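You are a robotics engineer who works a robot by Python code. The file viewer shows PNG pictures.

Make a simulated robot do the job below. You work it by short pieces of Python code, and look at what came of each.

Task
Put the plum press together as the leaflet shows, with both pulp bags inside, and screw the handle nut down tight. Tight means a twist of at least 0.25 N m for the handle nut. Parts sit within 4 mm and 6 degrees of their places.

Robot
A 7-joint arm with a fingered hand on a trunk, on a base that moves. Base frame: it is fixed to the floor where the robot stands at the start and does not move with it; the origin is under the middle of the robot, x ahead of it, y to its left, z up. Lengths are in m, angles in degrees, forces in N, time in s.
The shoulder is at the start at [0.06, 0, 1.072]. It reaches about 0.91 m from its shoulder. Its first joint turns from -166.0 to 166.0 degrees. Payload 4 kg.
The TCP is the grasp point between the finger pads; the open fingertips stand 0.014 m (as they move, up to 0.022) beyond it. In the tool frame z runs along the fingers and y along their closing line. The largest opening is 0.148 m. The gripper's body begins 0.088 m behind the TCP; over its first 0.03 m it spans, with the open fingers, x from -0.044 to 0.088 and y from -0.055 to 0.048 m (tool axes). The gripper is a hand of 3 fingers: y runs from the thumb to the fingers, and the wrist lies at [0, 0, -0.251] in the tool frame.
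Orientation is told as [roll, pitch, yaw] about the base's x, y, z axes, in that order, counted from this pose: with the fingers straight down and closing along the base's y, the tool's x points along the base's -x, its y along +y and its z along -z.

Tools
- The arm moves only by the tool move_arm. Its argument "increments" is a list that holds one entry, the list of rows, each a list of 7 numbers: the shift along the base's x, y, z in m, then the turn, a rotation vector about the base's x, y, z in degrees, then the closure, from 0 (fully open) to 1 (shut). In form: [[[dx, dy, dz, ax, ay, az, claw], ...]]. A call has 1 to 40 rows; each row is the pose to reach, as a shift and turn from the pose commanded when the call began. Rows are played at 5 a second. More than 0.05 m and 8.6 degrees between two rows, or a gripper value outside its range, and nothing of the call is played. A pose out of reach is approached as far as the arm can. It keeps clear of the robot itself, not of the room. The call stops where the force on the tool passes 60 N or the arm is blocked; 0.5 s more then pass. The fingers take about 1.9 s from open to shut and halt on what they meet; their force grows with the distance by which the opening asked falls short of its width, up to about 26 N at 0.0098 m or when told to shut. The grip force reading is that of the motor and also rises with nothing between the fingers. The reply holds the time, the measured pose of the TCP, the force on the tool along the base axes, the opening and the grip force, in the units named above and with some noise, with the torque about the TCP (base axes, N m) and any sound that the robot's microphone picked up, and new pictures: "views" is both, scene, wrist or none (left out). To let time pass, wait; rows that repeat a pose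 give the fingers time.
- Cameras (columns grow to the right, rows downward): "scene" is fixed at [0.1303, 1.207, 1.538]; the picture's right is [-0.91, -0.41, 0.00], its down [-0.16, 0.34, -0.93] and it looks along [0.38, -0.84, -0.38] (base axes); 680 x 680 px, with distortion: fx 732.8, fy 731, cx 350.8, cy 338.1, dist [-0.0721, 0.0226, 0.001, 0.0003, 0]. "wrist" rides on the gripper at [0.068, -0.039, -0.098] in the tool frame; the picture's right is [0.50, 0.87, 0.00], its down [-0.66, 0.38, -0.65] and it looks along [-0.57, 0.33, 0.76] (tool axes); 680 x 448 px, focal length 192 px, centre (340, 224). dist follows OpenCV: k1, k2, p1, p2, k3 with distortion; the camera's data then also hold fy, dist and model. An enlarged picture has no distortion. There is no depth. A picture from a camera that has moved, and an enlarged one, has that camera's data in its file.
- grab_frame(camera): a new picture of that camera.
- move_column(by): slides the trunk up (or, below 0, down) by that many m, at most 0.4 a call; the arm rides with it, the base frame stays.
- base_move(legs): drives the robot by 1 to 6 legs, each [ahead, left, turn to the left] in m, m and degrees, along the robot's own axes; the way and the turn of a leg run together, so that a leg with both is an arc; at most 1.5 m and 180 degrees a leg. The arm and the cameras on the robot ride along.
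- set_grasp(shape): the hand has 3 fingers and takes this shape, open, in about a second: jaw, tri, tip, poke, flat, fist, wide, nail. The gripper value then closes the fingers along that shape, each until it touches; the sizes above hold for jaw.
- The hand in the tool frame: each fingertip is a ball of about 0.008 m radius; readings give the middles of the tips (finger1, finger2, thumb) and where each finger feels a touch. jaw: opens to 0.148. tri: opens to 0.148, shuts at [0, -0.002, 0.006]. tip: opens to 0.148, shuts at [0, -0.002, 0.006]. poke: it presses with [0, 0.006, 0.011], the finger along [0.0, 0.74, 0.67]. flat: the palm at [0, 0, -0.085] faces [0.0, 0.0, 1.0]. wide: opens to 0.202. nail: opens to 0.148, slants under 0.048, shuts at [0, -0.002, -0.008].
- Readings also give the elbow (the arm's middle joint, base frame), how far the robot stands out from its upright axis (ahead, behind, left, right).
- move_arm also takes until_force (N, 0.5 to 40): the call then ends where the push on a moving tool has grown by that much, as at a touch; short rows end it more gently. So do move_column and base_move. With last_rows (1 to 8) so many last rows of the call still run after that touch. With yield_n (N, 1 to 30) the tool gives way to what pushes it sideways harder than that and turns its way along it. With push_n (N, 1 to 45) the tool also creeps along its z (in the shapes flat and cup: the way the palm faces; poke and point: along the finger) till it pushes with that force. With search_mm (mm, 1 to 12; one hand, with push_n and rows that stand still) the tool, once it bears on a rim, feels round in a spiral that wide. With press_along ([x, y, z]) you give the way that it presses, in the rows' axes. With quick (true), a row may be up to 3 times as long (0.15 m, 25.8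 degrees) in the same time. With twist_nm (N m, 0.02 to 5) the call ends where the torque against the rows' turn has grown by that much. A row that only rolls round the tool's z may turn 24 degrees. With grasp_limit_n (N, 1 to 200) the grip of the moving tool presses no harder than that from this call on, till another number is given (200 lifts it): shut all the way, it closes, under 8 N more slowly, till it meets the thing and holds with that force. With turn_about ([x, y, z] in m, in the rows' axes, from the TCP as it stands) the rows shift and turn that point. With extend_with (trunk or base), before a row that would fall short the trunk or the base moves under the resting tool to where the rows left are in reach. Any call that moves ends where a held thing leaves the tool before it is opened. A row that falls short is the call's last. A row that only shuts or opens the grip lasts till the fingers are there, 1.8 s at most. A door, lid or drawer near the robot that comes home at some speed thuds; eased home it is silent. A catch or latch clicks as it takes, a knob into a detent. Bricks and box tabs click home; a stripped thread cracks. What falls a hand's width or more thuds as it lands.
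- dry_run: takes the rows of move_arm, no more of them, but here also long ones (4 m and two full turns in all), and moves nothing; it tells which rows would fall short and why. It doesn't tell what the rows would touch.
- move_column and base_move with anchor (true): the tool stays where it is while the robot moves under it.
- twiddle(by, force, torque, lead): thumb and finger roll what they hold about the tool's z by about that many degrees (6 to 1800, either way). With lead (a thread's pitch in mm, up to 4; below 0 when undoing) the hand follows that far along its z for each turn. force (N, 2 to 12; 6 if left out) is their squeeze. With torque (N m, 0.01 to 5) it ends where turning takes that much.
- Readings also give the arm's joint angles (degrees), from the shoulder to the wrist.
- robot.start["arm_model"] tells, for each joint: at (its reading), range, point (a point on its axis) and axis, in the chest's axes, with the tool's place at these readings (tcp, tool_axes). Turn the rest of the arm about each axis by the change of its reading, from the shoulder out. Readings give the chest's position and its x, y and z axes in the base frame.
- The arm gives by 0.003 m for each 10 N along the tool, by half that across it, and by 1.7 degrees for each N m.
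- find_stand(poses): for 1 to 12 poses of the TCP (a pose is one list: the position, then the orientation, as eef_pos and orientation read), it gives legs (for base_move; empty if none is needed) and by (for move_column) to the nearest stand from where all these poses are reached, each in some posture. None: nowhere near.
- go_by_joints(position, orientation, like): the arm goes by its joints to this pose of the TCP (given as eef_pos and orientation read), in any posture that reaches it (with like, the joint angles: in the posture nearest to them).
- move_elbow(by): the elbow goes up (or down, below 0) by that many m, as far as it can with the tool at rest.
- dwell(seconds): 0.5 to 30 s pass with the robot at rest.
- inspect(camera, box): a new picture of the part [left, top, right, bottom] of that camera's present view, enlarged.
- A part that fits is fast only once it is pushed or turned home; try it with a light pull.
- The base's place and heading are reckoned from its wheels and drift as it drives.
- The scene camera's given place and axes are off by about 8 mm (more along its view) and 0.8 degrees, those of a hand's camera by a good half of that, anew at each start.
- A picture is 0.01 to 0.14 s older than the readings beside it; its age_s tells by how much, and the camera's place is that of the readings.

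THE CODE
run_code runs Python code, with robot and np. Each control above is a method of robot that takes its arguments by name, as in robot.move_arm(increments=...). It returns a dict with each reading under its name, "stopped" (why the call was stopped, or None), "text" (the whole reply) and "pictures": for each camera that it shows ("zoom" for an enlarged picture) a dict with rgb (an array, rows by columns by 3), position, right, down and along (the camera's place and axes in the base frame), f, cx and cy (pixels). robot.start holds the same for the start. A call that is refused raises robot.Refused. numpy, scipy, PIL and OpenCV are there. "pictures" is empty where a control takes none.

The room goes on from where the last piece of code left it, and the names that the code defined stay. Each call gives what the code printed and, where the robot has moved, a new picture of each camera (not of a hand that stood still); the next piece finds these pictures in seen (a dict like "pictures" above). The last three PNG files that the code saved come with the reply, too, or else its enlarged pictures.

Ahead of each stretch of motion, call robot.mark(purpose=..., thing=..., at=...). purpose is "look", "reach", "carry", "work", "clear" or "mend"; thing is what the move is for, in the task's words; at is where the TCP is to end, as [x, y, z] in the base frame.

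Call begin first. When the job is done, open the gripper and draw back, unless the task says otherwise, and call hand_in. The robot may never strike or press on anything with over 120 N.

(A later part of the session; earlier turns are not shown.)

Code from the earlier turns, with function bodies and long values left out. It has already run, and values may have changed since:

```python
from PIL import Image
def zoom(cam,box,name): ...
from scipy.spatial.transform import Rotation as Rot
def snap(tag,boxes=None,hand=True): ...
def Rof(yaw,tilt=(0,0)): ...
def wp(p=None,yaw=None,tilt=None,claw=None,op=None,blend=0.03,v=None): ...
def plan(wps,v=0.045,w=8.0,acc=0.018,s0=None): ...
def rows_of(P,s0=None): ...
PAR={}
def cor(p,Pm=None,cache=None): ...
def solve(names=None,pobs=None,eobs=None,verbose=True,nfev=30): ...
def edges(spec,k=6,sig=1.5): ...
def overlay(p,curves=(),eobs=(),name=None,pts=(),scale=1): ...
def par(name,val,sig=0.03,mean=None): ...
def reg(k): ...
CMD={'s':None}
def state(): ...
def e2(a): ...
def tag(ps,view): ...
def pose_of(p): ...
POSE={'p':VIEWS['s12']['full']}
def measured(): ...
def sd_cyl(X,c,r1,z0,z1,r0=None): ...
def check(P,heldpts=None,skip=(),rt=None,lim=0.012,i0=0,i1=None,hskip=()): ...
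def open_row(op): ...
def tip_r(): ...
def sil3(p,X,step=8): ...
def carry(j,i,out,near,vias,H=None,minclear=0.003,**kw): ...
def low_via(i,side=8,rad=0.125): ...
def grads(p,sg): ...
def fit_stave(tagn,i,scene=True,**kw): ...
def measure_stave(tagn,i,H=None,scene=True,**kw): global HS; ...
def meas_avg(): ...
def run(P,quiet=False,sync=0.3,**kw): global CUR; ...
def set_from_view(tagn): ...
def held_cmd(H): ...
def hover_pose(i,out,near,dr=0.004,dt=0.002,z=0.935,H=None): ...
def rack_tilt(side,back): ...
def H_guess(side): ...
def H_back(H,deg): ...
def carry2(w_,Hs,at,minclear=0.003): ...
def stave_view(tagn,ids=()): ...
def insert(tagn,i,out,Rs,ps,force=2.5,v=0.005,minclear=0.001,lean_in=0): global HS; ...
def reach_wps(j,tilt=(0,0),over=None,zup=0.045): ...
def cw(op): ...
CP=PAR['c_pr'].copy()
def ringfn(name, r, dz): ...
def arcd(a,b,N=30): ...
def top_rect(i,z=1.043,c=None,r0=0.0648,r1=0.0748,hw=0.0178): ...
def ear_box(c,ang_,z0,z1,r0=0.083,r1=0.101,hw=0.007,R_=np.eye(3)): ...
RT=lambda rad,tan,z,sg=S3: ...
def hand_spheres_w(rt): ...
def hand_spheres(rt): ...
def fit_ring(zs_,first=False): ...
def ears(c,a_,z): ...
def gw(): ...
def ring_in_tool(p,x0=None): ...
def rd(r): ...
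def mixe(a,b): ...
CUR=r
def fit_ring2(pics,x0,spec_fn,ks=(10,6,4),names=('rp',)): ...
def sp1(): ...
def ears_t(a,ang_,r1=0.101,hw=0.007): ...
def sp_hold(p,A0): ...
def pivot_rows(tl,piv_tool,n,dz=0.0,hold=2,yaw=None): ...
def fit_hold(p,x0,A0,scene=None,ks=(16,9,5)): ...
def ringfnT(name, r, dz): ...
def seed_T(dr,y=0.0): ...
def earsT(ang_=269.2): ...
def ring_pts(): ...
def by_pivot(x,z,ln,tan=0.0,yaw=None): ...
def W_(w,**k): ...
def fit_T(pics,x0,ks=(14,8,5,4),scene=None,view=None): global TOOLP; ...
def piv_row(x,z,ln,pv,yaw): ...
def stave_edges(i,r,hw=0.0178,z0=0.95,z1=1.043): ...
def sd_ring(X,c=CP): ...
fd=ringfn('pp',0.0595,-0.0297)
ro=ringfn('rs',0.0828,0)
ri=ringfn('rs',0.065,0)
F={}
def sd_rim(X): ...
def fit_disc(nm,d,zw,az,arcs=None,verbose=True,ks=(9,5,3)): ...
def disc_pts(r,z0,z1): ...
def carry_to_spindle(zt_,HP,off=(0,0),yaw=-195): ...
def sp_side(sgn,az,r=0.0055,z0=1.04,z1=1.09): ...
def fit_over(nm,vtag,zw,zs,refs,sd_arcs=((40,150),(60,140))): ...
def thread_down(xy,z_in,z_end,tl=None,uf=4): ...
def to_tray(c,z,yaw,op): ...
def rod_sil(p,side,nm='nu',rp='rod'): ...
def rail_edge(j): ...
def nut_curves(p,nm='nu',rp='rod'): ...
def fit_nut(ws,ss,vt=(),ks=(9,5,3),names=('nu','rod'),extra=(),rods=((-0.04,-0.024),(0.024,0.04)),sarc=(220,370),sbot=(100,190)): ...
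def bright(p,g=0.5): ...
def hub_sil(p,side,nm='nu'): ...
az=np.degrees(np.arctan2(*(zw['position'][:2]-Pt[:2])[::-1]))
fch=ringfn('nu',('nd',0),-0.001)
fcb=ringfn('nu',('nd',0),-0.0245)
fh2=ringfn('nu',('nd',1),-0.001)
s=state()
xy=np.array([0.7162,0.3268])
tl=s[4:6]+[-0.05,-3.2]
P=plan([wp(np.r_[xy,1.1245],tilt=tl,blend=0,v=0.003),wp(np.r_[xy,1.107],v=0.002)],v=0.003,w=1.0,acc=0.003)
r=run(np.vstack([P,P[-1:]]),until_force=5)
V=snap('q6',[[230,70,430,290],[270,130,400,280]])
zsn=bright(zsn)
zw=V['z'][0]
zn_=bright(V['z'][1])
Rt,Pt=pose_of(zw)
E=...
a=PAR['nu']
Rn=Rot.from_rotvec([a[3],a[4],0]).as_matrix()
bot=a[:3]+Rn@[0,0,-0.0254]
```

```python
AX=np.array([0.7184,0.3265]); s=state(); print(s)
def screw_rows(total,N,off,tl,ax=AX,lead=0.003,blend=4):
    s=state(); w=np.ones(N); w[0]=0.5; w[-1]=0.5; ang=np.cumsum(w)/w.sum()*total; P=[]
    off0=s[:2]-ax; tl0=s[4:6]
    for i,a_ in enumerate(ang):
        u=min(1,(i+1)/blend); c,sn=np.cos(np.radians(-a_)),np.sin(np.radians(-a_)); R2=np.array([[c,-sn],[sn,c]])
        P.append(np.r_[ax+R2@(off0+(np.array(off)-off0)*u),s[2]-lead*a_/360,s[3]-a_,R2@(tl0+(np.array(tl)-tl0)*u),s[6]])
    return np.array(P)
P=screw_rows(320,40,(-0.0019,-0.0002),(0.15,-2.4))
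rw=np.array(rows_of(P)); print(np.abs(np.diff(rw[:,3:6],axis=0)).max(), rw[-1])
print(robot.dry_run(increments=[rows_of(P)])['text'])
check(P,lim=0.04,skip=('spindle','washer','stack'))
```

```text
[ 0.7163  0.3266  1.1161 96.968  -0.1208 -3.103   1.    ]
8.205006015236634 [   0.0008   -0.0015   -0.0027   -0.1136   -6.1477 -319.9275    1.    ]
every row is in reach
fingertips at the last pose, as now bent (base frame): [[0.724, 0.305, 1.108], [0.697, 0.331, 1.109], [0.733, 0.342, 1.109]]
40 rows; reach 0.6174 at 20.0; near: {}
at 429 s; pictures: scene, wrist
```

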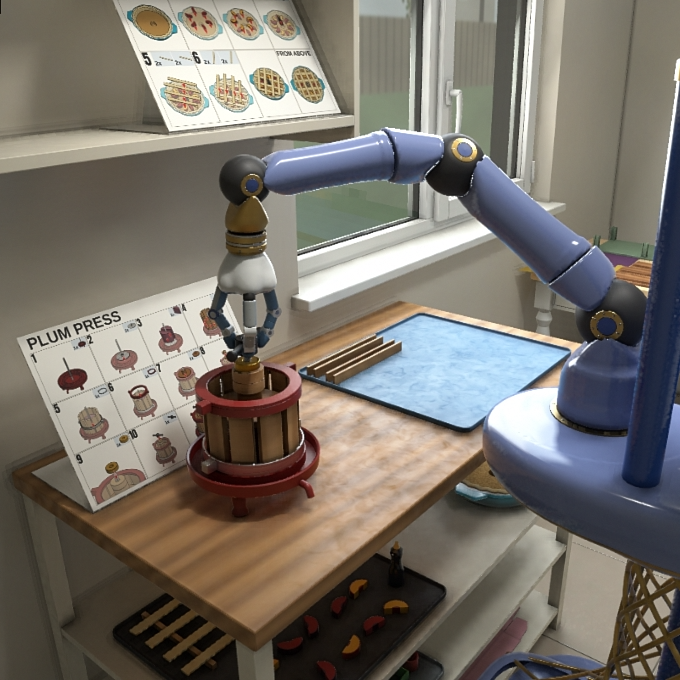

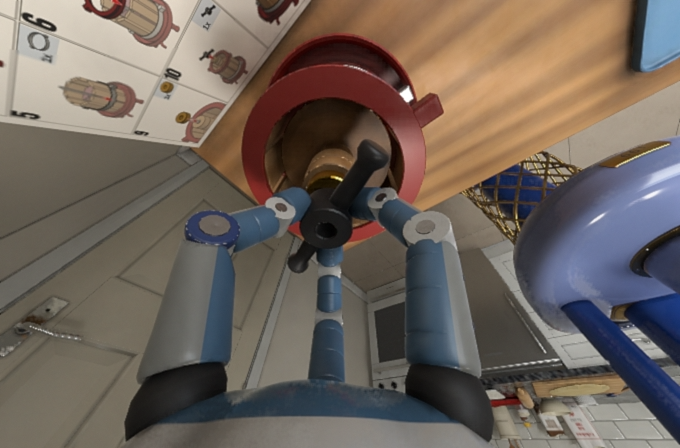

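```python
robot.mark(purpose='work',thing='handle nut',at=[float(x) for x in P[-1][:3]])
r=run(P,push_n=3,twist_nm=0.25); print(r['text'])
V=snap('q7',[[230,70,430,290],[270,130,400,280]]); reg('q7')
zsn=zoom('scene',[210,320,290,400],'a.png'); tag([zsn],'scene'); zsn=bright(zsn,0.6); Image.fromarray(zsn['rgb']).save('a.png'); Image.fromarray(bright(V['z'][1])['rgb']).save('b.png')
```

```text
t 437.6 p [0.7174, 0.3255, 1.114] yaw -223.4 tilt [ 1.7 -1.9] F [0.0, -2.2, 0.7] T [-0.03, 0.0, 0.06] op 0.0317 gf 19.7 q [-44.6, 37.1, -9.4, 66.4, 6.8, 74.6, 153.6] trunk -0.001
   tips [[0.019, 0.0086, 0.0051], [-0.0185, 0.0099, 0.0049], [-0.0001, -0.0221, 0.0055]]
   > touch: [[0.0172, 0.0057, 0.0037], [-0.017, 0.0063, 0.0038], [0.0006, -0.0169, 0.005]]
   tcp [0.7177 0.3259 1.1141] meas-cmd [0. 0. 0.] [0. 0. 0.]
clock: 437.6
eef_pos: [0.7174, 0.3255, 1.114]
orientation: [-2.5, 0.2, 136.6]
wrist_force: [0.0, -2.2, 0.7]
torque: [-0.03, 0.0, 0.06]
opening: 0.0317
grip_force: 19.7
shape: jaw
fingertips: [[0.019, 0.0086, 0.0051], [-0.0185, 0.0099, 0.0049], [-0.0001, -0.0221, 0.0055]]
touch: [[0.0172, 0.0057, 0.0037], [-0.017, 0.0063, 0.0038], [0.0006, -0.0169, 0.005]]
joint angles: [-44.6, 37.1, -9.4, 66.4, 6.8, 74.6, 153.6]
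elbow: [0.4055, 0.1982, 1.4038]
joints allow a turn about the tool's z of: [20.0, -360.0]
trunk travel left (down, up): [-0.591, -0.001]
robot x, y, heading: [0.1443, 0.1076, -15.2]
stands out: [0.601, 0.34, 0.421, 0.311]
chest position: [0.1462, 0.1066, 1.1562]
chest axes: [[0.9651, -0.262, -0.0002], [0.262, 0.9651, 0.0001], [0.0002, -0.0001, 1.0]]
at 438 s; pictures: scene, wrist, a.png, b.png
```

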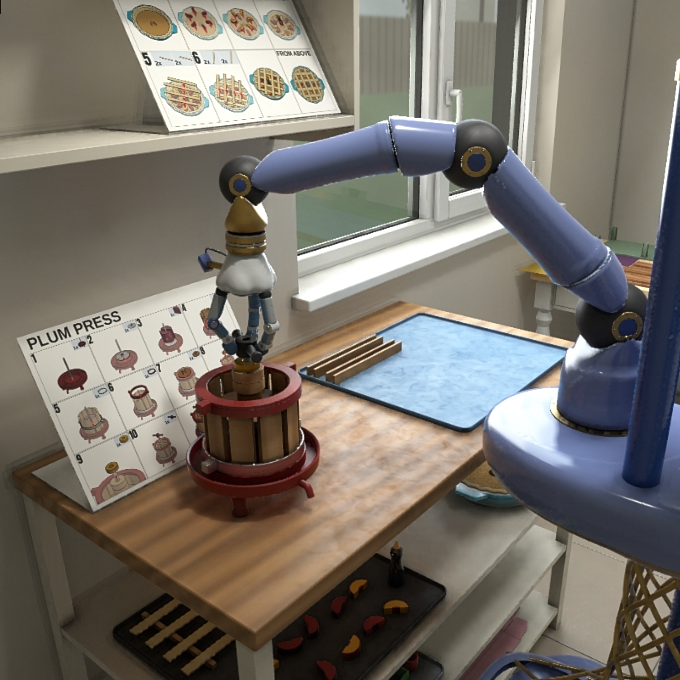

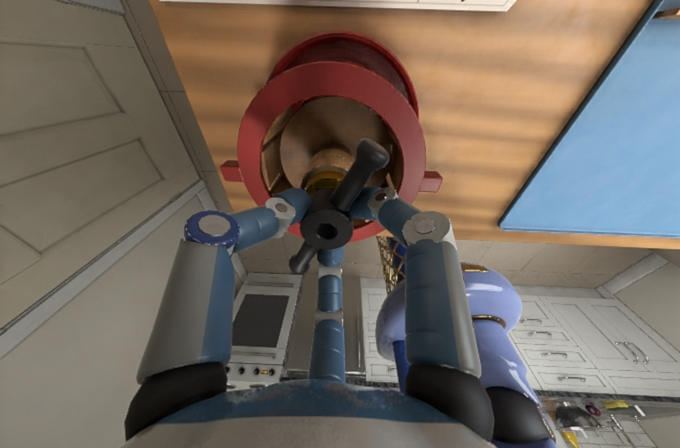

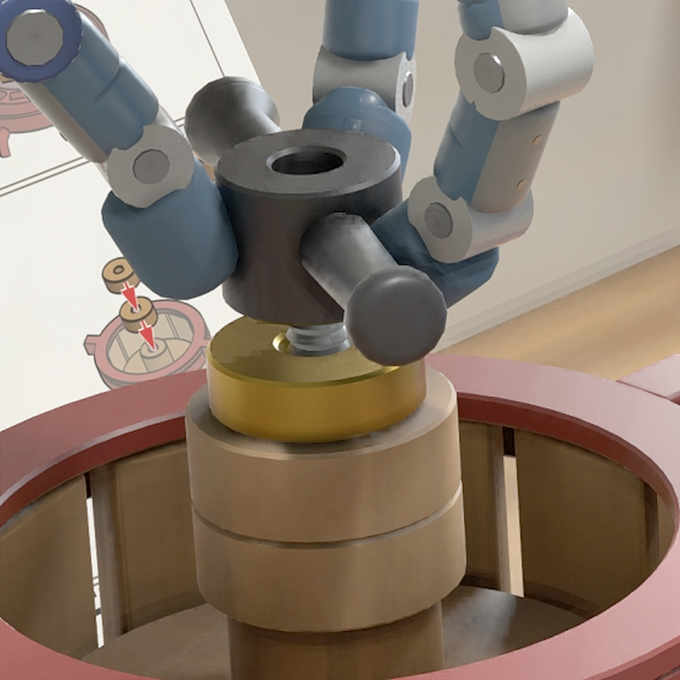

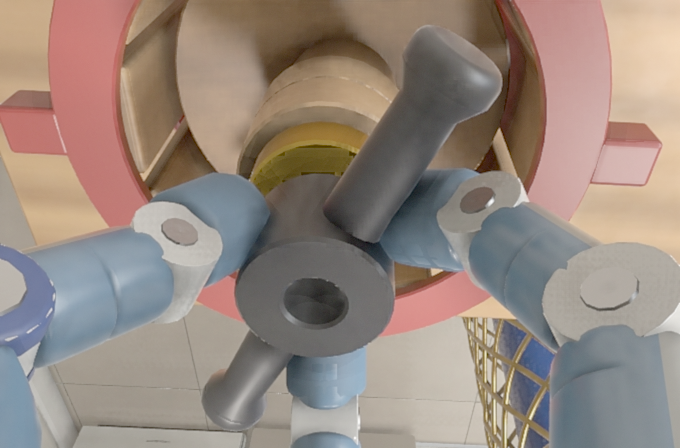

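```python
zw=V['z'][0]; zn_=bright(V['z'][1]); Rt,Pt=pose_of(zw); az=np.degrees(np.arctan2(*(zw['position'][:2]-Pt[:2])[::-1]))
par('nu',np.r_[CP,1.1228,0,0],[0.01,0.01,0.003,0.1,0.1]); par('rod',[np.radians(277.3-320.3),-0.0107,0.0062],[0.2,0.0001,0.0001])
for k in (9,6,4):
    E=edges([(zn_,fch,arcd(az+85,az+130,8),'o'),(zn_,fch,arcd(az-120,az-85,8),'o'),(zn_,fch,arcd(az+165,az+225,8),'o'),(zn_,fcb,arcd(az-8,az+35,8),'b')]
       +[(zn_,rod_sil(zn_,sd),np.linspace(a,b,6),'rod') for sd in (1,-1) for a,b in ((-0.042,-0.027),(0.024,0.04))]
       +[(zsn,hub_sil(zsn,-1),np.linspace(-0.002,-0.006,4),'sl'),(zsn,hub_sil(zsn,1),np.linspace(-0.002,-0.01,6),'sr'),(zsn,fch,arcd(220,370,18),'st'),(zsn,fcb,arcd(40,125,12),'sb'),(zsn,F['nu'][1],arcd(30,200,10),'sh')]
       +[(zw,fd,arcd(az-20,az+110,18),'ref'),(zw,ri,arcd(az-110,az+110,30),'ref'),(zw,ro,arcd(az-110,az-60,8),'ref'),(zw,ro,arcd(az+50,az+80,8),'ref')],k=k)
    solve(['nu','rod','v_q7'],[],E,verbose=2 if k==4 else False)
a=PAR['nu']; Rn=Rot.from_rotvec([a[3],a[4],0]).as_matrix(); bot=a[:3]+Rn@[0,0,-0.0254]
print('tilt',np.degrees(a[3:]),'bottom',bot,(bot[:2]-CP)*1000,'rod',np.degrees(PAR['rod'][0]),'tcp',Pt+PAR['v_q7'][:3],state())
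overlay(zn_,nut_curves(zn_),E,name='b.png',scale=1.3); overlay(zsn,nut_curves(zsn)+[hub_sil(zsn,sd)(PAR,np.array([0,-0.025])) for sd in (1,-1)]+[F['wa'][0],F['wa'][2],ro],E,name='a.png',pts=[np.r_[CP,1.103]],scale=1.3);
```

```text
cost 143.5 n 177
  nu [ 0.7187  0.3267  1.1225 -0.0292 -0.0255] +- [0.0001 0.0002 0.0001 0.0068 0.0073]
  rod [-0.7195 -0.0107  0.0062] +- [0.0032 0.0001 0.0001]
  v_q7 [-0.0009 -0.0002 -0.0009 -0.0003  0.0002  0.0002] +- [0.0002 0.0002 0.0002 0.0009 0.0009 0.001 ]
tilt [-1.6756 -1.4589] bottom [0.7193 0.326  1.0971] [ 0.7985 -1.1852] rod -41.22151542502112 tcp [0.7171 0.326  1.1132] [   0.7177    0.3259    1.1141 -223.176     1.7341   -1.6708    1.    ]
at 438 s; pictures: b.png, a.png
```

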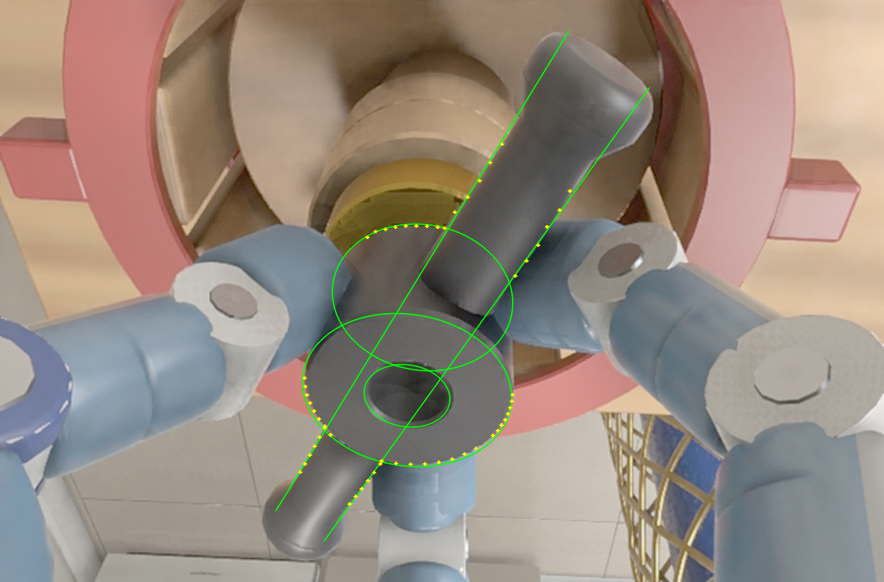

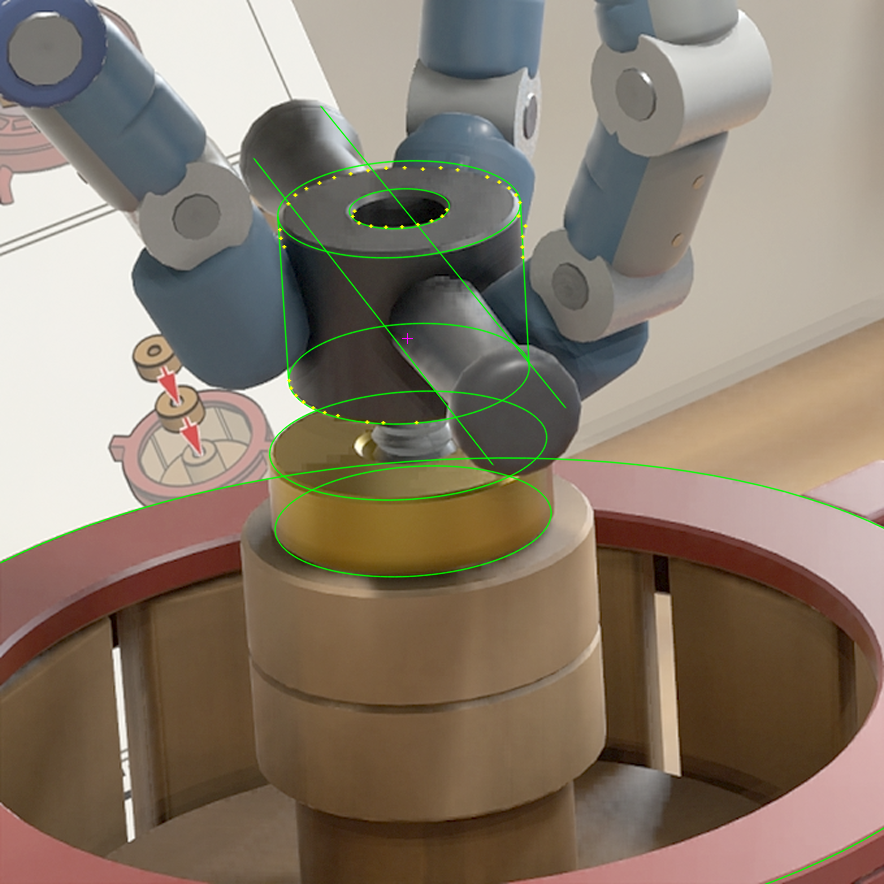

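```python
robot.mark(purpose='work',thing='handle nut',at=[float(x) for x in state()[:3]])
r=open_row(0.056); print(rd(r))
def fit_free(z0,rod0,box=[210,322,290,402],ws=None):
    zs=zoom('scene',box,'a.png'); tag([zs],'scene'); zb=bright(zs,0.6)
    par('nu',np.r_[CP,z0,0,0],[0.0005,0.0005,0.003,0.03,0.03]); par('rod',[np.radians(rod0),-0.0107,0.0062],[0.3,0.0001,0.0001])
    return zb
zb=fit_free(1.1225,-41.2)
for k in (7,4):
    E=edges([(zb,hub_sil(zb,-1),np.linspace(-0.002,-0.023,10),'sl'),(zb,hub_sil(zb,1),np.linspace(-0.002,-0.012,6),'sr'),(zb,ringfn('nu',0.0161,0),arcd(220,370,18),'st'),(zb,fcb,arcd(40,125,12),'sb'),(zb,F['nu'][1],arcd(30,200,10),'sh')]
        +[(zb,rod_sil(zb,sd),np.linspace(a_,b_,5),'rod') for sd in (1,-1) for a_,b_ in ((-0.04,-0.022),(0.04,0.03))],k=k)
    solve(['nu','rod'],[],E,verbose=k==4)
print(np.degrees(PAR['nu'][3:]),np.degrees(PAR['rod'][0]))
overlay(zb,nut_curves(zb)+[hub_sil(zb,sd)(PAR,np.array([0,-0.025])) for sd in (1,-1)],E,name='a.png',scale=1.3);
```

```text
{'z': 1.1112, 'F': ['[0.24, -0.55, 0.15]'], 'T': [0.0, 0.0, -0.02], 'touch': [], 'tips': [[0.0324, 0.0181, 0.006], [-0.0325, 0.0171, 0.0042], [-0.0001, -0.0365, 0.0057]], 'op': 0.0575, 'gf': 0.1, 'st': None}
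cost 43.2 n 75
  nu [ 0.7185  0.3274  1.1225 -0.02   -0.0048] +- [0.0003 0.0004 0.0002 0.0069 0.0069]
  rod [-0.7175 -0.0107  0.0063] +- [0.0056 0.0001 0.0001]
[-1.1437 -0.276 ] -41.109054313190086
at 440 s; pictures: scene, wrist, a.png
```

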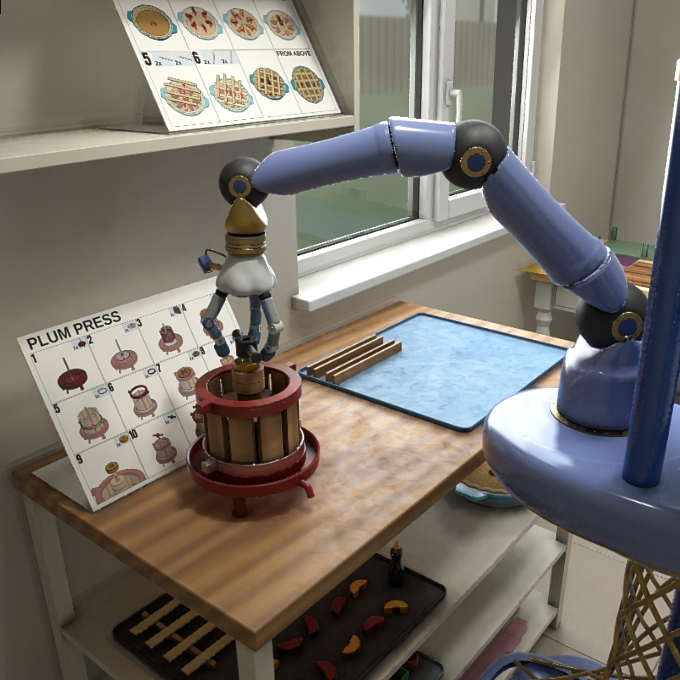

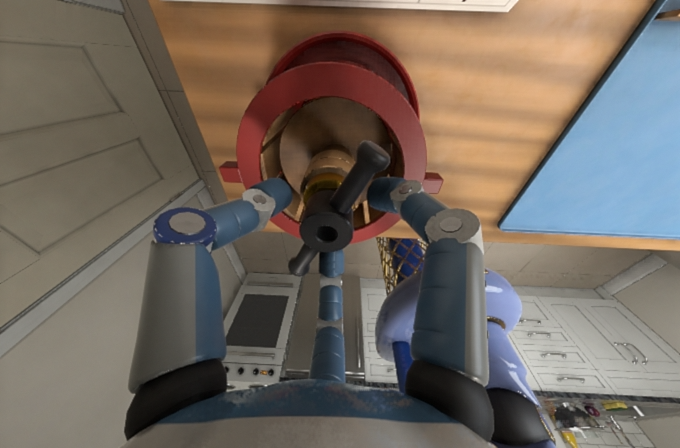

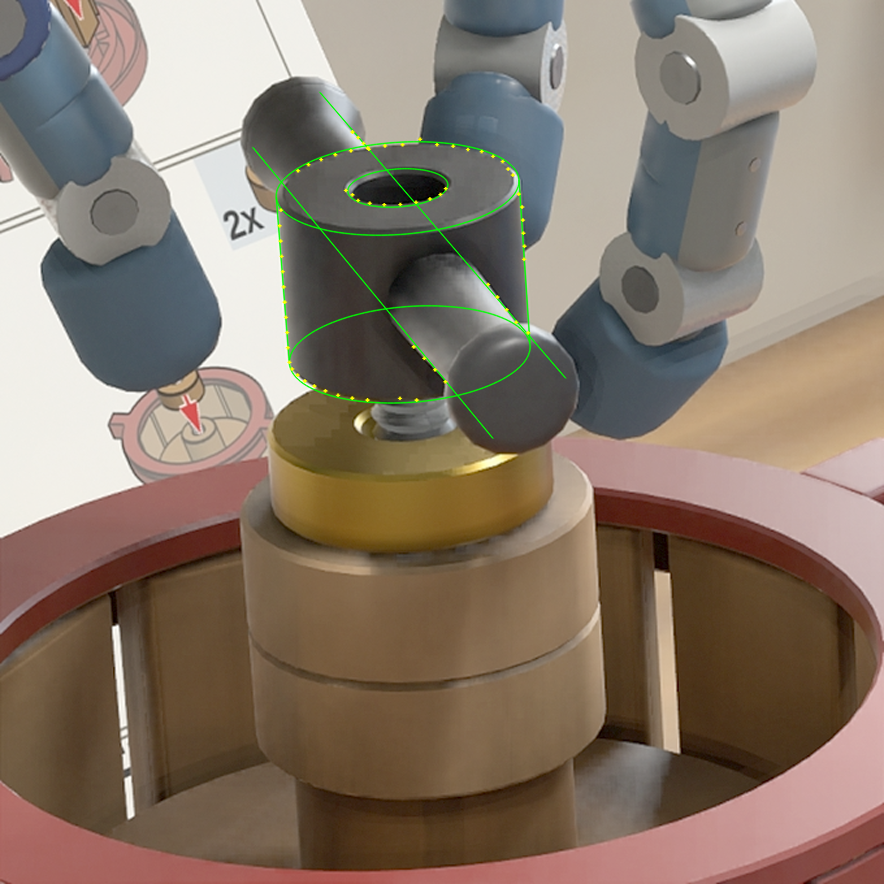

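```python
ms=[]
for i in range(4):
    POSE['p']=robot.grab_frame(camera='wrist')['pictures']['wrist']; ms.append(measured())
print(np.array(ms), CUR['eef_pos'], state())
CMD['s'][:3]=(np.mean(ms,0)[:3]+np.array(CUR['eef_pos'])+state()[:3])/3
RC=0.036; RTK=0.068; CLK=(0.082-RTK)/0.074; YK=state()[3]; ET=e2(YK-90); PH0=YK-90
ROD0=-41.1; LEADANG=np.degrees(np.arcsin(0.0155/RC))
def rod_at(ph): return min(ROD0,ph-LEADANG)
def zk(ph): return 1.1148+0.003*(rod_at(ph)-ROD0)/360
def crank_row(ph,R=RC,rt=RTK,tl=(0,0)): return np.r_[CP+R*e2(ph)-rt*ET,zk(ph),YK,tl[0],tl[1],(0.082-rt)/0.074]
s=state(); P=[];PHS=[]
N0=10
for i in range(1,N0+1):
    u=i/N0; ph=PH0-52*u**1.5; rt=0.0365+(RTK-0.0365)*u; q=crank_row(ph,R=RC+0.002*np.sin(np.pi*u),rt=rt,tl=s[4:6]*(1-u))
    q[6]=(0.082-min(RTK,rt+0.003))/0.074; q[2]=s[2]+(q[2]-s[2])*min(1,2*u); P.append(q); PHS.append(ph)
ph=PHS[-1]
for i in range(20): ph-=7.8; P.append(crank_row(ph)); PHS.append(ph)
P=np.array(P); print(np.round(np.linalg.norm(np.diff(P[:,:3],axis=0),axis=1)*1000,1), PHS[-1])
def sd_nut(X,rod,ztop):
    d1=sd_cyl(X,CP,0.017,ztop-0.0254,ztop); u=np.r_[e2(rod),0]; c=np.r_[CP,ztop-0.0107]; a=(X-c)@u
    d2=np.linalg.norm(X-c-np.outer(np.clip(a,-0.05,0.05),u),axis=1)-0.0062
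    d3=np.minimum(*[np.linalg.norm(X-c-sg*0.051*u,axis=1)-0.0095 for sg in (1,-1)])
    return d1,d2,d3
def crank_check(P,PHS):
    out=[]
    for q,ph in zip(P,PHS):
        Hs=hand_spheres(0.082-0.074*q[6]); X=Hs[:,:3]@Rof(q[3],q[4:6]).T+q[:3]
        d=np.array(sd_nut(X,rod_at(ph),zk(ph)-0.003+0.0107))-Hs[:,3]
        out.append([ph,d[0,16:24].min(),d[1,16:24].min(),d[2,16:24].min(),d[:,:16].min(),d[:,24:].min()])
    o=np.array(out); o[:,1:]*=1000; return np.round(o,1)
print(crank_check(P,PHS)[::2])
PF=np.array([crank_row(PHS[-1]-22.5*i) for i in range(1,17)]); print(crank_check(PF,[PHS[-1]-22.5*i for i in range(1,17)]).min(0))
check(np.vstack([P,PF]),lim=0.04,skip=('spindle',))
```

```text
[[   0.7166    0.3265    1.1118 -223.0539    1.6861   -1.6538    0.6211]
 [   0.7166    0.3265    1.1118 -223.0539    1.6861   -1.6538    0.6211]
 [   0.7166    0.3265    1.1118 -223.0539    1.6861   -1.6538    0.6211]
 [   0.7166    0.3265    1.1118 -223.0539    1.6861   -1.6538    0.6211]] [0.7186, 0.3245, 1.1112] [   0.7177    0.3259    1.1141 -223.176     1.7341   -1.6708    0.6211]
[3.3 4.  4.6 5.2 5.8 6.4 6.9 7.3 7.7 4.9 4.9 4.9 4.9 4.9 4.9 4.9 4.9 4.9 4.9 4.9 4.9 4.9 4.9 4.9 4.9 4.9 4.9 4.9 4.9] -521.175958236356
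[[-314.8   16.2    2.9    3.4    5.9   76.8]
 [-321.7   17.2    3.9    4.    -5.6   77.3]
 [-331.6   17.2    4.9    5.    -9.8   77.3]
 [-343.6   15.5    5.5    6.2   11.3   77.6]
 [-357.6   12.3    5.5    7.6   38.5   78.4]
 [-373.     9.4    2.6    6.8   61.4   78.7]
 [-388.6    9.3    2.6    7.1   69.    80.1]
 [-404.2    9.     2.4    7.3   75.6   80.7]
 [-419.8    8.5    2.1    7.4   77.6   80.1]
 [-435.4    8.     1.4    7.4   77.6   80.1]
 [-451.     7.3    0.7    7.3   75.6   80.7]
 [-466.6    6.8   -0.1    7.1   75.7   81.5]
 [-482.2    6.6   -0.9    6.8   78.    82.6]
 [-497.8    6.5   -1.7    6.3   82.1   84.2]
 [-513.4    6.7   -2.3    5.6   87.6   86.3]]
[-881.2    6.5   -3.1    2.2   17.2   77.3]
46 rows; reach 0.5948 at 1.0; near: {'stack': (np.float64(20.1), 45.5, 'h16'), 'washer': (np.float64(12.0), 45.5, 'h16')}
at 440 s; pictures: none, as the robot has not moved
```

```python
PH0=YK-90+360; LEADANG=np.degrees(np.arcsin(0.0165/RC))
s=state(); P=[];PHS=[]
for i in range(1,N0+1):
    u=i/N0; ph=PH0-52*u**1.5; rt=0.0365+(RTK-0.0365)*u; q=crank_row(ph,R=RC+0.002*np.sin(np.pi*u),rt=rt,tl=s[4:6]*(1-u))
    q[6]=(0.082-min(RTK,rt+0.003))/0.074; q[2]=s[2]+(q[2]-s[2])*min(1,2*u); P.append(q); PHS.append(ph)
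ph=PHS[-1]
for i in range(20): ph-=7.8; P.append(crank_row(ph)); PHS.append(ph)
P=np.array(P); print(PHS[-1],P[0],P[9],P[-1])
print(crank_check(P,PHS)[::2])
PF=np.array([crank_row(PHS[-1]-22.5*i) for i in range(1,17)]); print(crank_check(PF,[PHS[-1]-22.5*i for i in range(1,17)]))
check(np.vstack([P,PF]),lim=0.04,skip=('spindle',)); print(robot.dry_run(increments=[rows_of(P)])['text'])
```

```text
-161.17595823635585 [   0.7172    0.3242    1.1128 -223.176     1.5607   -1.5037    0.5318] [   0.7079    0.2743    1.1148 -223.176     0.       -0.        0.1892] [   0.6379    0.266     1.1136 -223.176     0.        0.        0.1892]
[[  45.2   16.2   27.    45.5    8.2   74.9]
 [  38.3   17.2   27.4   42.5   15.8   76.3]
 [  28.4   17.2   26.    37.1   26.2   77.3]
 [  16.4   15.5   22.1   29.5   39.2   77.6]
 [   2.4   12.3   14.7   19.8   53.    78.4]
 [ -13.     9.4    3.9    8.3   61.4   78.7]
 [ -28.6    9.3    3.5    8.1   69.    80.1]
 [ -44.2    9.     3.3    8.3   74.8   80.5]
 [ -59.8    8.5    3.     8.4   77.3   80. ]
 [ -75.4    8.     2.4    8.4   76.2   80.1]
 [ -91.     7.3    1.6    8.3   74.5   80.8]
 [-106.6    6.8    0.8    8.    75.    81.5]
 [-122.2    6.6   -0.     7.7   77.8   82.7]
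 [-137.8    6.5   -0.8    7.2   82.4   84.5]
 [-153.4    6.7   -1.4    6.4   88.3   86.8]]
[[-183.7    7.7   -2.1    4.9  101.3   89.1]
 [-206.2    8.5   -2.1    3.9   87.8   84.4]
 [-228.7    9.2   -1.7    3.3   55.    80.8]
 [-251.2    9.4   -0.9    3.2   25.2   78.9]
 [-273.7    9.6    0.2    3.6   18.    78.3]
 [-296.2    9.6    1.4    4.4   42.6   77.4]
 [-318.7    9.7    2.5    5.5   19.2   77.3]
 [-341.2    9.6    3.2    6.7   23.2   77.8]
 [-363.7    9.5    3.5    7.6   52.2   78.3]
 [-386.2    9.4    3.5    8.1   67.7   79.8]
 [-408.7    8.9    3.3    8.4   75.3   80.3]
 [-431.2    8.2    2.5    8.4   77.    80. ]
 [-453.7    7.2    1.5    8.2   74.4   81. ]
 [-476.2    6.6    0.3    7.8   76.5   82.2]
 [-498.7    6.5   -0.8    7.2   82.7   84.6]
 [-521.2    6.9   -1.6    6.    91.6   88. ]]
46 rows; reach 0.5949 at 1.0; near: {'stack': (np.float64(23.0), 45.5, 'h16'), 'washer': (np.float64(14.5), 45.5, 'h16')}
every row is in reach
fingertips at the last pose, as now bent (base frame): [[0.649, 0.231, 1.108], [0.602, 0.275, 1.108], [0.662, 0.292, 1.107]]
at 440 s; pictures: scene, wrist
```

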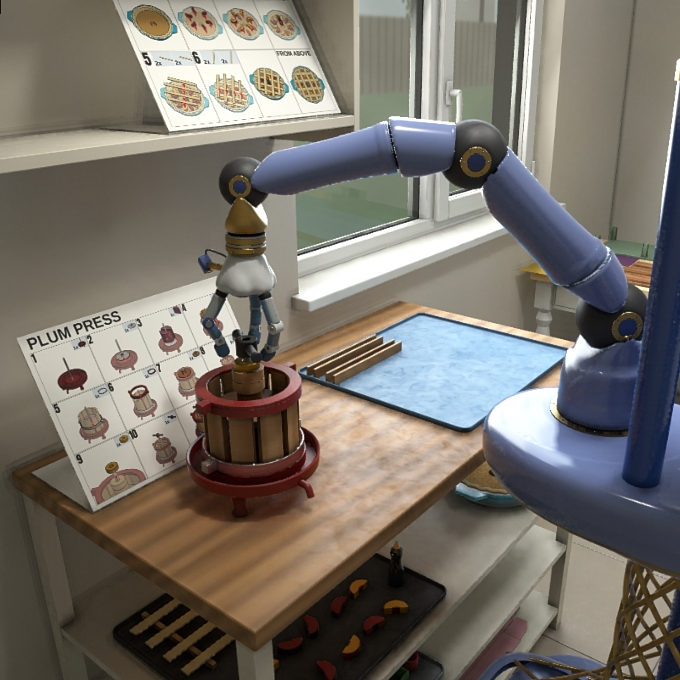

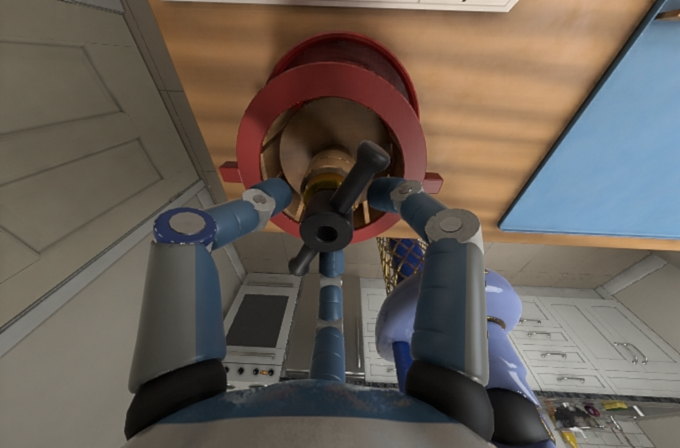

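```python
robot.mark(purpose='work',thing='handle nut',at=[float(x) for x in P[-1][:3]])
r=run(P,until_force=6,sync=0); print(rd(r)); PH=PHS[-1]
zs=zoom('scene',[210,322,310,422],'a.png')
zw=zoom('wrist',[100,100,400,320],'b.png')
```

```text
t 446.5 p [0.6376, 0.2665, 1.1135] yaw -223.1 tilt [ 0.  -0.1] F [0.2, -1.5, 0.1] T [-0.04, 0.0, -0.06] op 0.1187 gf 0.0 q [-45.2, 21.4, -10.5, 91.8, 4.1, 67.0, 151.7] trunk -0.001
   tips [[0.0576, 0.0339, 0.0064], [-0.0586, 0.0339, 0.0058], [-0.0004, -0.0676, 0.0058]]
   > touch: [-, -, [-0.0052, -0.0747, 0.0058]]
   tcp [0.6381 0.2667 1.114 ] meas-cmd [0.1 0.7 0.4] [ 0.  -0.1 -0.2]
{'z': 1.1135, 'F': [], 'T': [-0.04, 0.0, -0.06], 'touch': ['[-, -, [-0.0052, -0.0747, 0.0058]]'], 'tips': [[0.0576, 0.0339, 0.0064], [-0.0586, 0.0339, 0.0058], [-0.0004, -0.0676, 0.0058]], 'op': 0.1187, 'gf': 0.0, 'st': None}
at 446 s; pictures: scene, wrist, a.png, b.png
```

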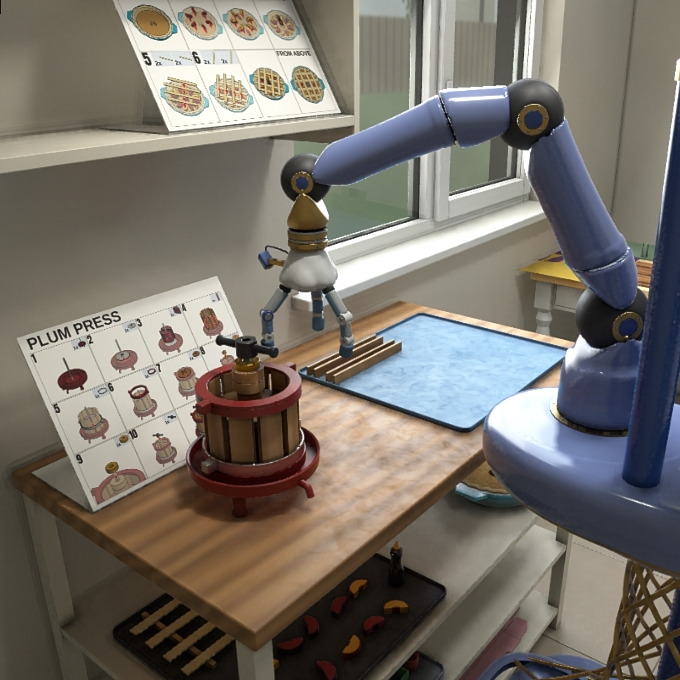

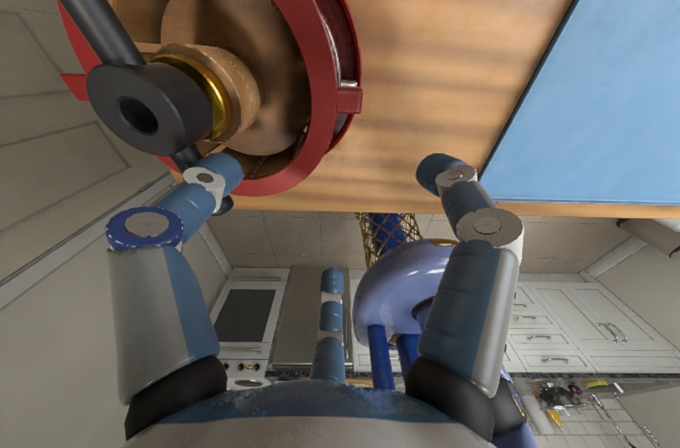

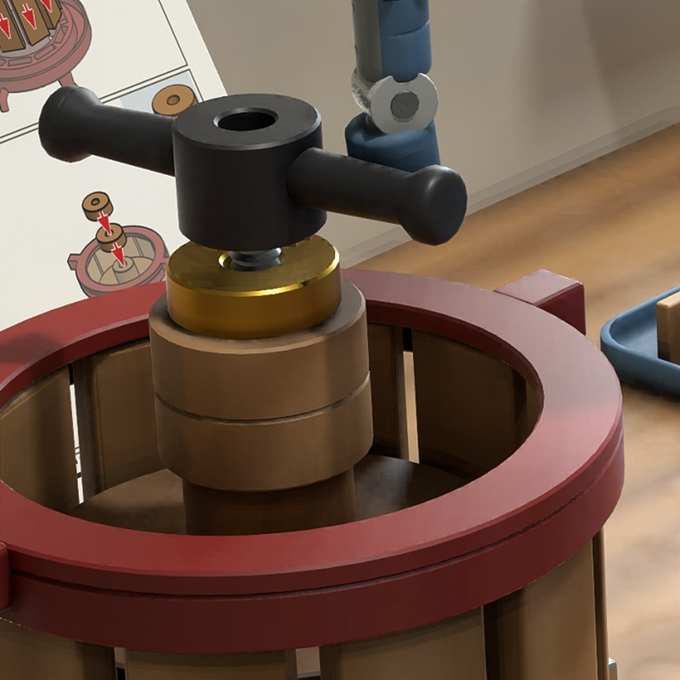

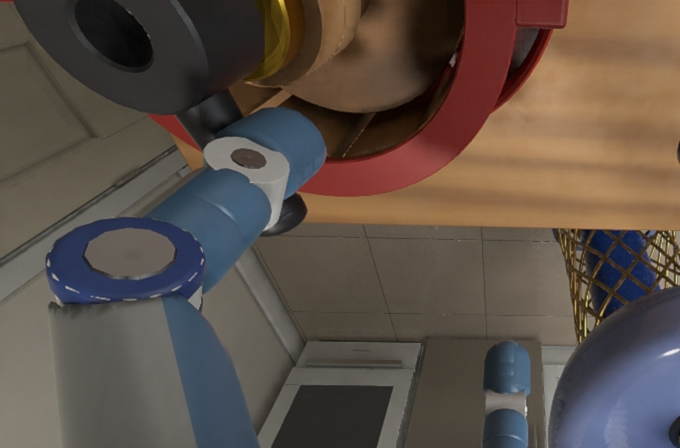

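```python
def gap_fit(z0,rod0,sb=(40,135),sl=(-0.002,-0.023),sr=(-0.002,-0.006),wt=(60,190),rods=((-0.04,-0.022),(0.022,0.04)),name='a.png'):
    zs=zoom('scene',[215,325,280,390],'a.png'); tag([zs],'scene'); zb=bright(zs,0.6)
    par('nu',np.r_[CP,z0,0,0],[0.0005,0.0002,0.003,0.01,0.01]); par('rod',[np.radians(rod0),-0.0107,0.0062],[0.3,0.0001,0.0001]); par('wa',np.r_[CP+[0.0006,0.0003],1.0866,0,0],[0.0005,0.0002,0.003,1e-3,1e-3])
    for k in (9,6,4):
        E=edges([(zb,hub_sil(zb,-1),np.linspace(*sl,10),'sl'),(zb,hub_sil(zb,1),np.linspace(*sr,6),'sr'),(zb,ringfn('nu',0.0161,0),arcd(235,355,18),'st'),(zb,fcb,arcd(*sb,12),'sb'),(zb,F['nu'][1],arcd(30,200,10),'sh'),
                 (zb,ringfn('wa',0.0195,-0.0112),arcd(40,195,16),'wb')]
            +[(zb,rod_sil(zb,sd),np.linspace(a_,b_,5),'rod') for sd in (1,-1) for a_,b_ in rods],k=k)
        solve(['nu','rod','wa'],[],E,verbose=k==4)
    print('tilt',np.degrees(PAR['nu'][3:]),'rod',np.degrees(PAR['rod'][0]),'gap mm',(PAR['nu'][2]-0.0252-PAR['wa'][2])*1000)
    overlay(zb,nut_curves(zb)+[hub_sil(zb,sd)(PAR,np.array([0,-0.025])) for sd in (1,-1)]+[F['wa'][0],F['wa'][2]],E,name=name,scale=1.3); return zb
zb=gap_fit(1.1213,-190,sl=(-0.017,-0.023))
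```

```text
cost 51.4 n 99
  nu [ 0.7186  0.3272  1.1213 -0.0102 -0.0008] +- [0.0002 0.0002 0.0001 0.0047 0.0046]
  rod [-3.234  -0.0108  0.0063] +- [0.0096 0.0001 0.    ]
  wa [ 0.7191  0.3275  1.0861  0.0001 -0.0001] +- [0.0002 0.0002 0.0001 0.001  0.001 ]
tilt [-0.5831 -0.0445] rod -185.29519341646957 gap mm 9.98381891404998
at 446 s; pictures: a.png
```

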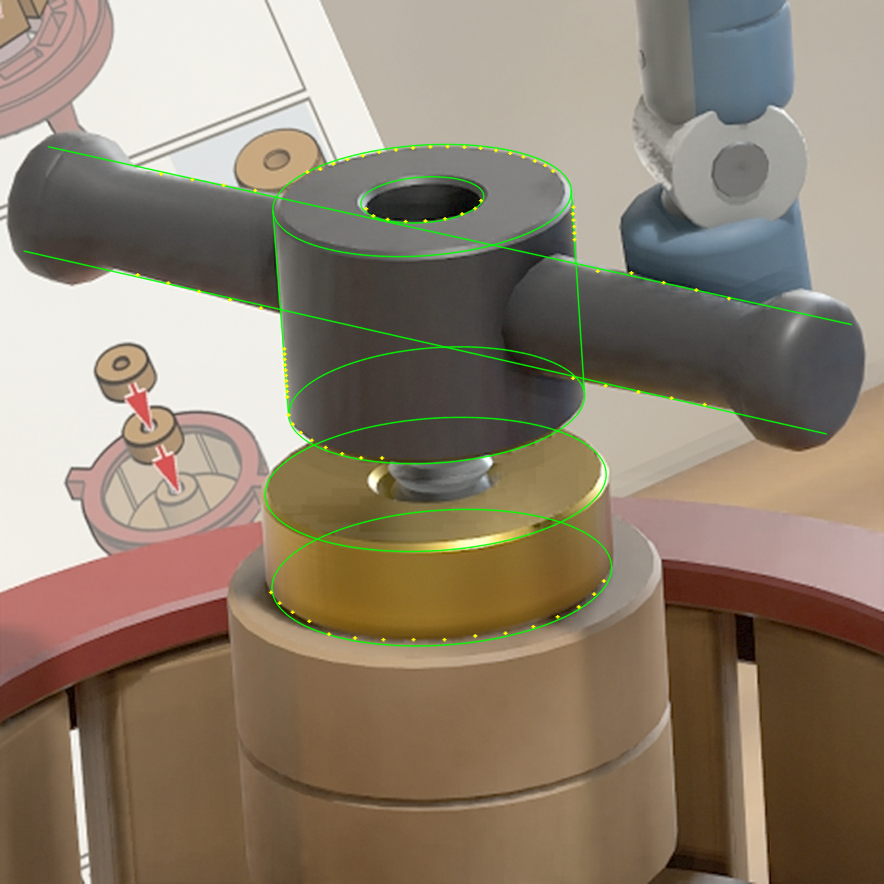

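```python
w_=np.ones(40); w_[:2]=[0.35,0.7]; w_[-2:]=[0.7,0.35]
PHS=list(PH-np.cumsum(w_)/w_.sum()*900)
P=np.array([crank_row(p_,R=RC+0.0007*ww) for p_,ww in zip(PHS,w_)]); P[:,2]-=0.001
print(np.linalg.norm(np.diff(P[:,:3],axis=0),axis=1).max(), P[-1]); check(P,lim=0.03,skip=('spindle',))
robot.mark(purpose='work',thing='handle nut',at=[float(x) for x in P[-1][:3]])
r=run(P,sync=0); print(rd(r)); PH=PHS[-1]; print(PH,PH%360)
zb=gap_fit(1.1213-0.0075,-185-900,sl=(-0.017,-0.023),rods=((0.022,0.04),(-0.04,-0.03)))
```

```text
0.015025123106237779 [   0.7063    0.2893    1.1051 -223.176     0.        0.        0.1892]
40 rows; reach 0.5805 at 8.0; near: {'stack': (np.float64(19.3), 31.5, 'h16'), 'washer': (np.float64(11.5), 30.5, 'h16')}
t 454.9 p [0.7072, 0.2893, 1.1047] yaw -222.9 tilt [ 0.1 -0.1] F [0.1, 1.0, 0.3] T [0.0, 0.01, 0.07] op 0.1195 gf 0.1 q [-42.3, 34.5, -9.3, 72.5, 5.5, 73.2, 150.7] trunk -0.001
   tips [[0.0576, 0.0339, 0.0064], [-0.0586, 0.0339, 0.0058], [0.0003, -0.0689, 0.0069]]
   > touch: [-, -, [0.0047, -0.0644, 0.0021]]
   tcp [0.7071 0.2898 1.1046] meas-cmd [ 0.8  0.5 -0.5] [ 0.4  0.1 -0.1]
{'z': 1.1047, 'F': [], 'T': [0.0, 0.01, 0.07], 'touch': ['[-, -, [0.0047, -0.0644, 0.0021]]'], 'tips': [[0.0576, 0.0339, 0.0064], [-0.0586, 0.0339, 0.0058], [0.0003, -0.0689, 0.0069]], 'op': 0.1195, 'gf': 0.1, 'st': None}
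-1061.1759582363559 18.824041763644118
cost 49.9 n 96
  nu [ 0.7185  0.3272  1.1139 -0.0099 -0.0041] +- [0.0001 0.0002 0.0001 0.0046 0.0045]
  rod [-18.8517  -0.0107   0.006 ] +- [0.0104 0.0001 0.0001]
  wa [ 0.7191  0.3275  1.0863  0.     -0.0001] +- [0.0002 0.0002 0.0001 0.001  0.001 ]
tilt [-0.5651 -0.236 ] rod -1080.121473011269 gap mm 2.3693735836094465
at 455 s; pictures: scene, wrist, a.png
```

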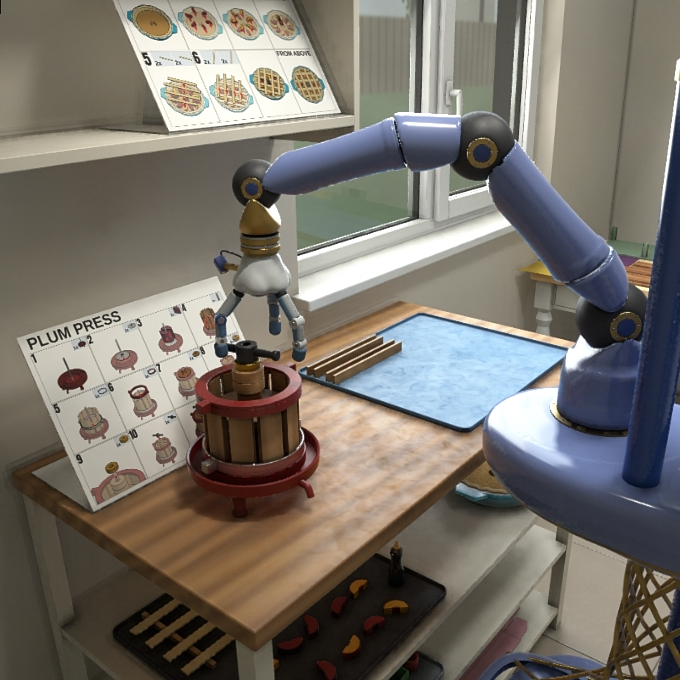

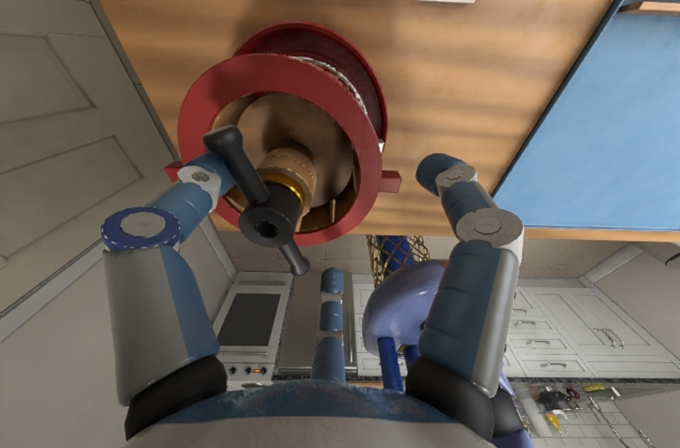

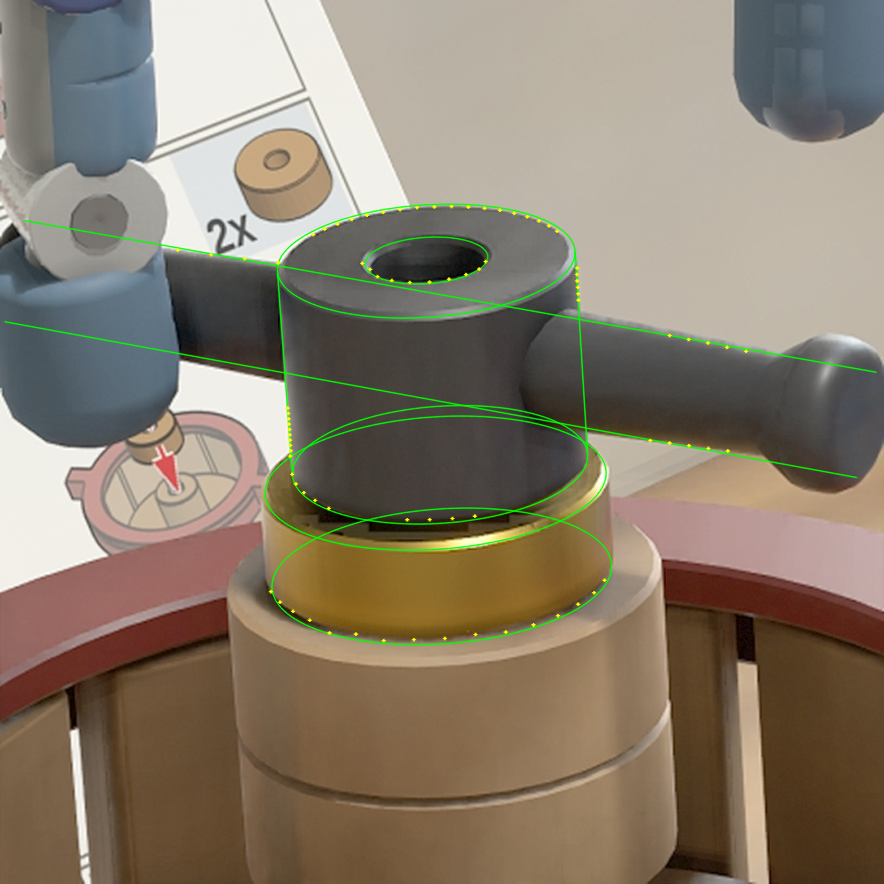

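```python
PHS=list(PH-7.8*np.arange(1,41))
P=np.array([crank_row(p_) for p_ in PHS]); P[:,2]-=0.001
robot.mark(purpose='work',thing='handle nut',at=[float(x) for x in P[-1][:3]])
r=run(P,until_force=4,sync=0); print(rd(r))
tp=meas_avg()[:2]+RTK*ET-CP; ph=np.degrees(np.arctan2(tp[1],tp[0])); print('thumb at',ph,np.linalg.norm(tp),'turned',(PH-ph)%360)
zs=zoom('scene',[210,322,310,422],'a.png')
```

```text
t 458.5 p [0.676, 0.2419, 1.1026] yaw -223.0 tilt [ 0.1 -0.2] F [0.2, -0.4, -0.5] T [-0.01, -0.01, -0.06] op 0.1193 gf 0.1 q [-40.2, 26.5, -10.4, 85.9, 5.0, 67.8, 146.9] trunk -0.001
   tips [[0.0576, 0.0339, 0.0064], [-0.0586, 0.0339, 0.0058], [-0.0004, -0.0659, 0.0068]]
   > touch: [-, -, [-0.0071, -0.0632, 0.0017]]
   > stopped in row 15: the force on the tool changed by as much as was asked; the commanded pose now lies on the row's line, as far along as the tool got
   tcp [0.6754 0.2421 1.1029] meas-cmd [ 0.   0.3 -1.3] [ 0.1  0.1 -0.1]
{'z': 1.1026, 'F': [], 'T': [-0.01, -0.01, -0.06], 'touch': ['[-, -, [-0.0071, -0.0632, 0.0017]]'], 'tips': [[0.0576, 0.0339, 0.0064], [-0.0586, 0.0339, 0.0058], [-0.0004, -0.0659, 0.0068]], 'op': 0.1193, 'gf': 0.1, 'st': "stopped in row 15: the force on the tool changed by as much as was asked; the commanded pose now lies on the row's line, as far along as the tool got"}
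thumb at -84.47358814395089 0.03561617712630334 turned 103.29762990759502
at 459 s; pictures: scene, wrist, a.png
```

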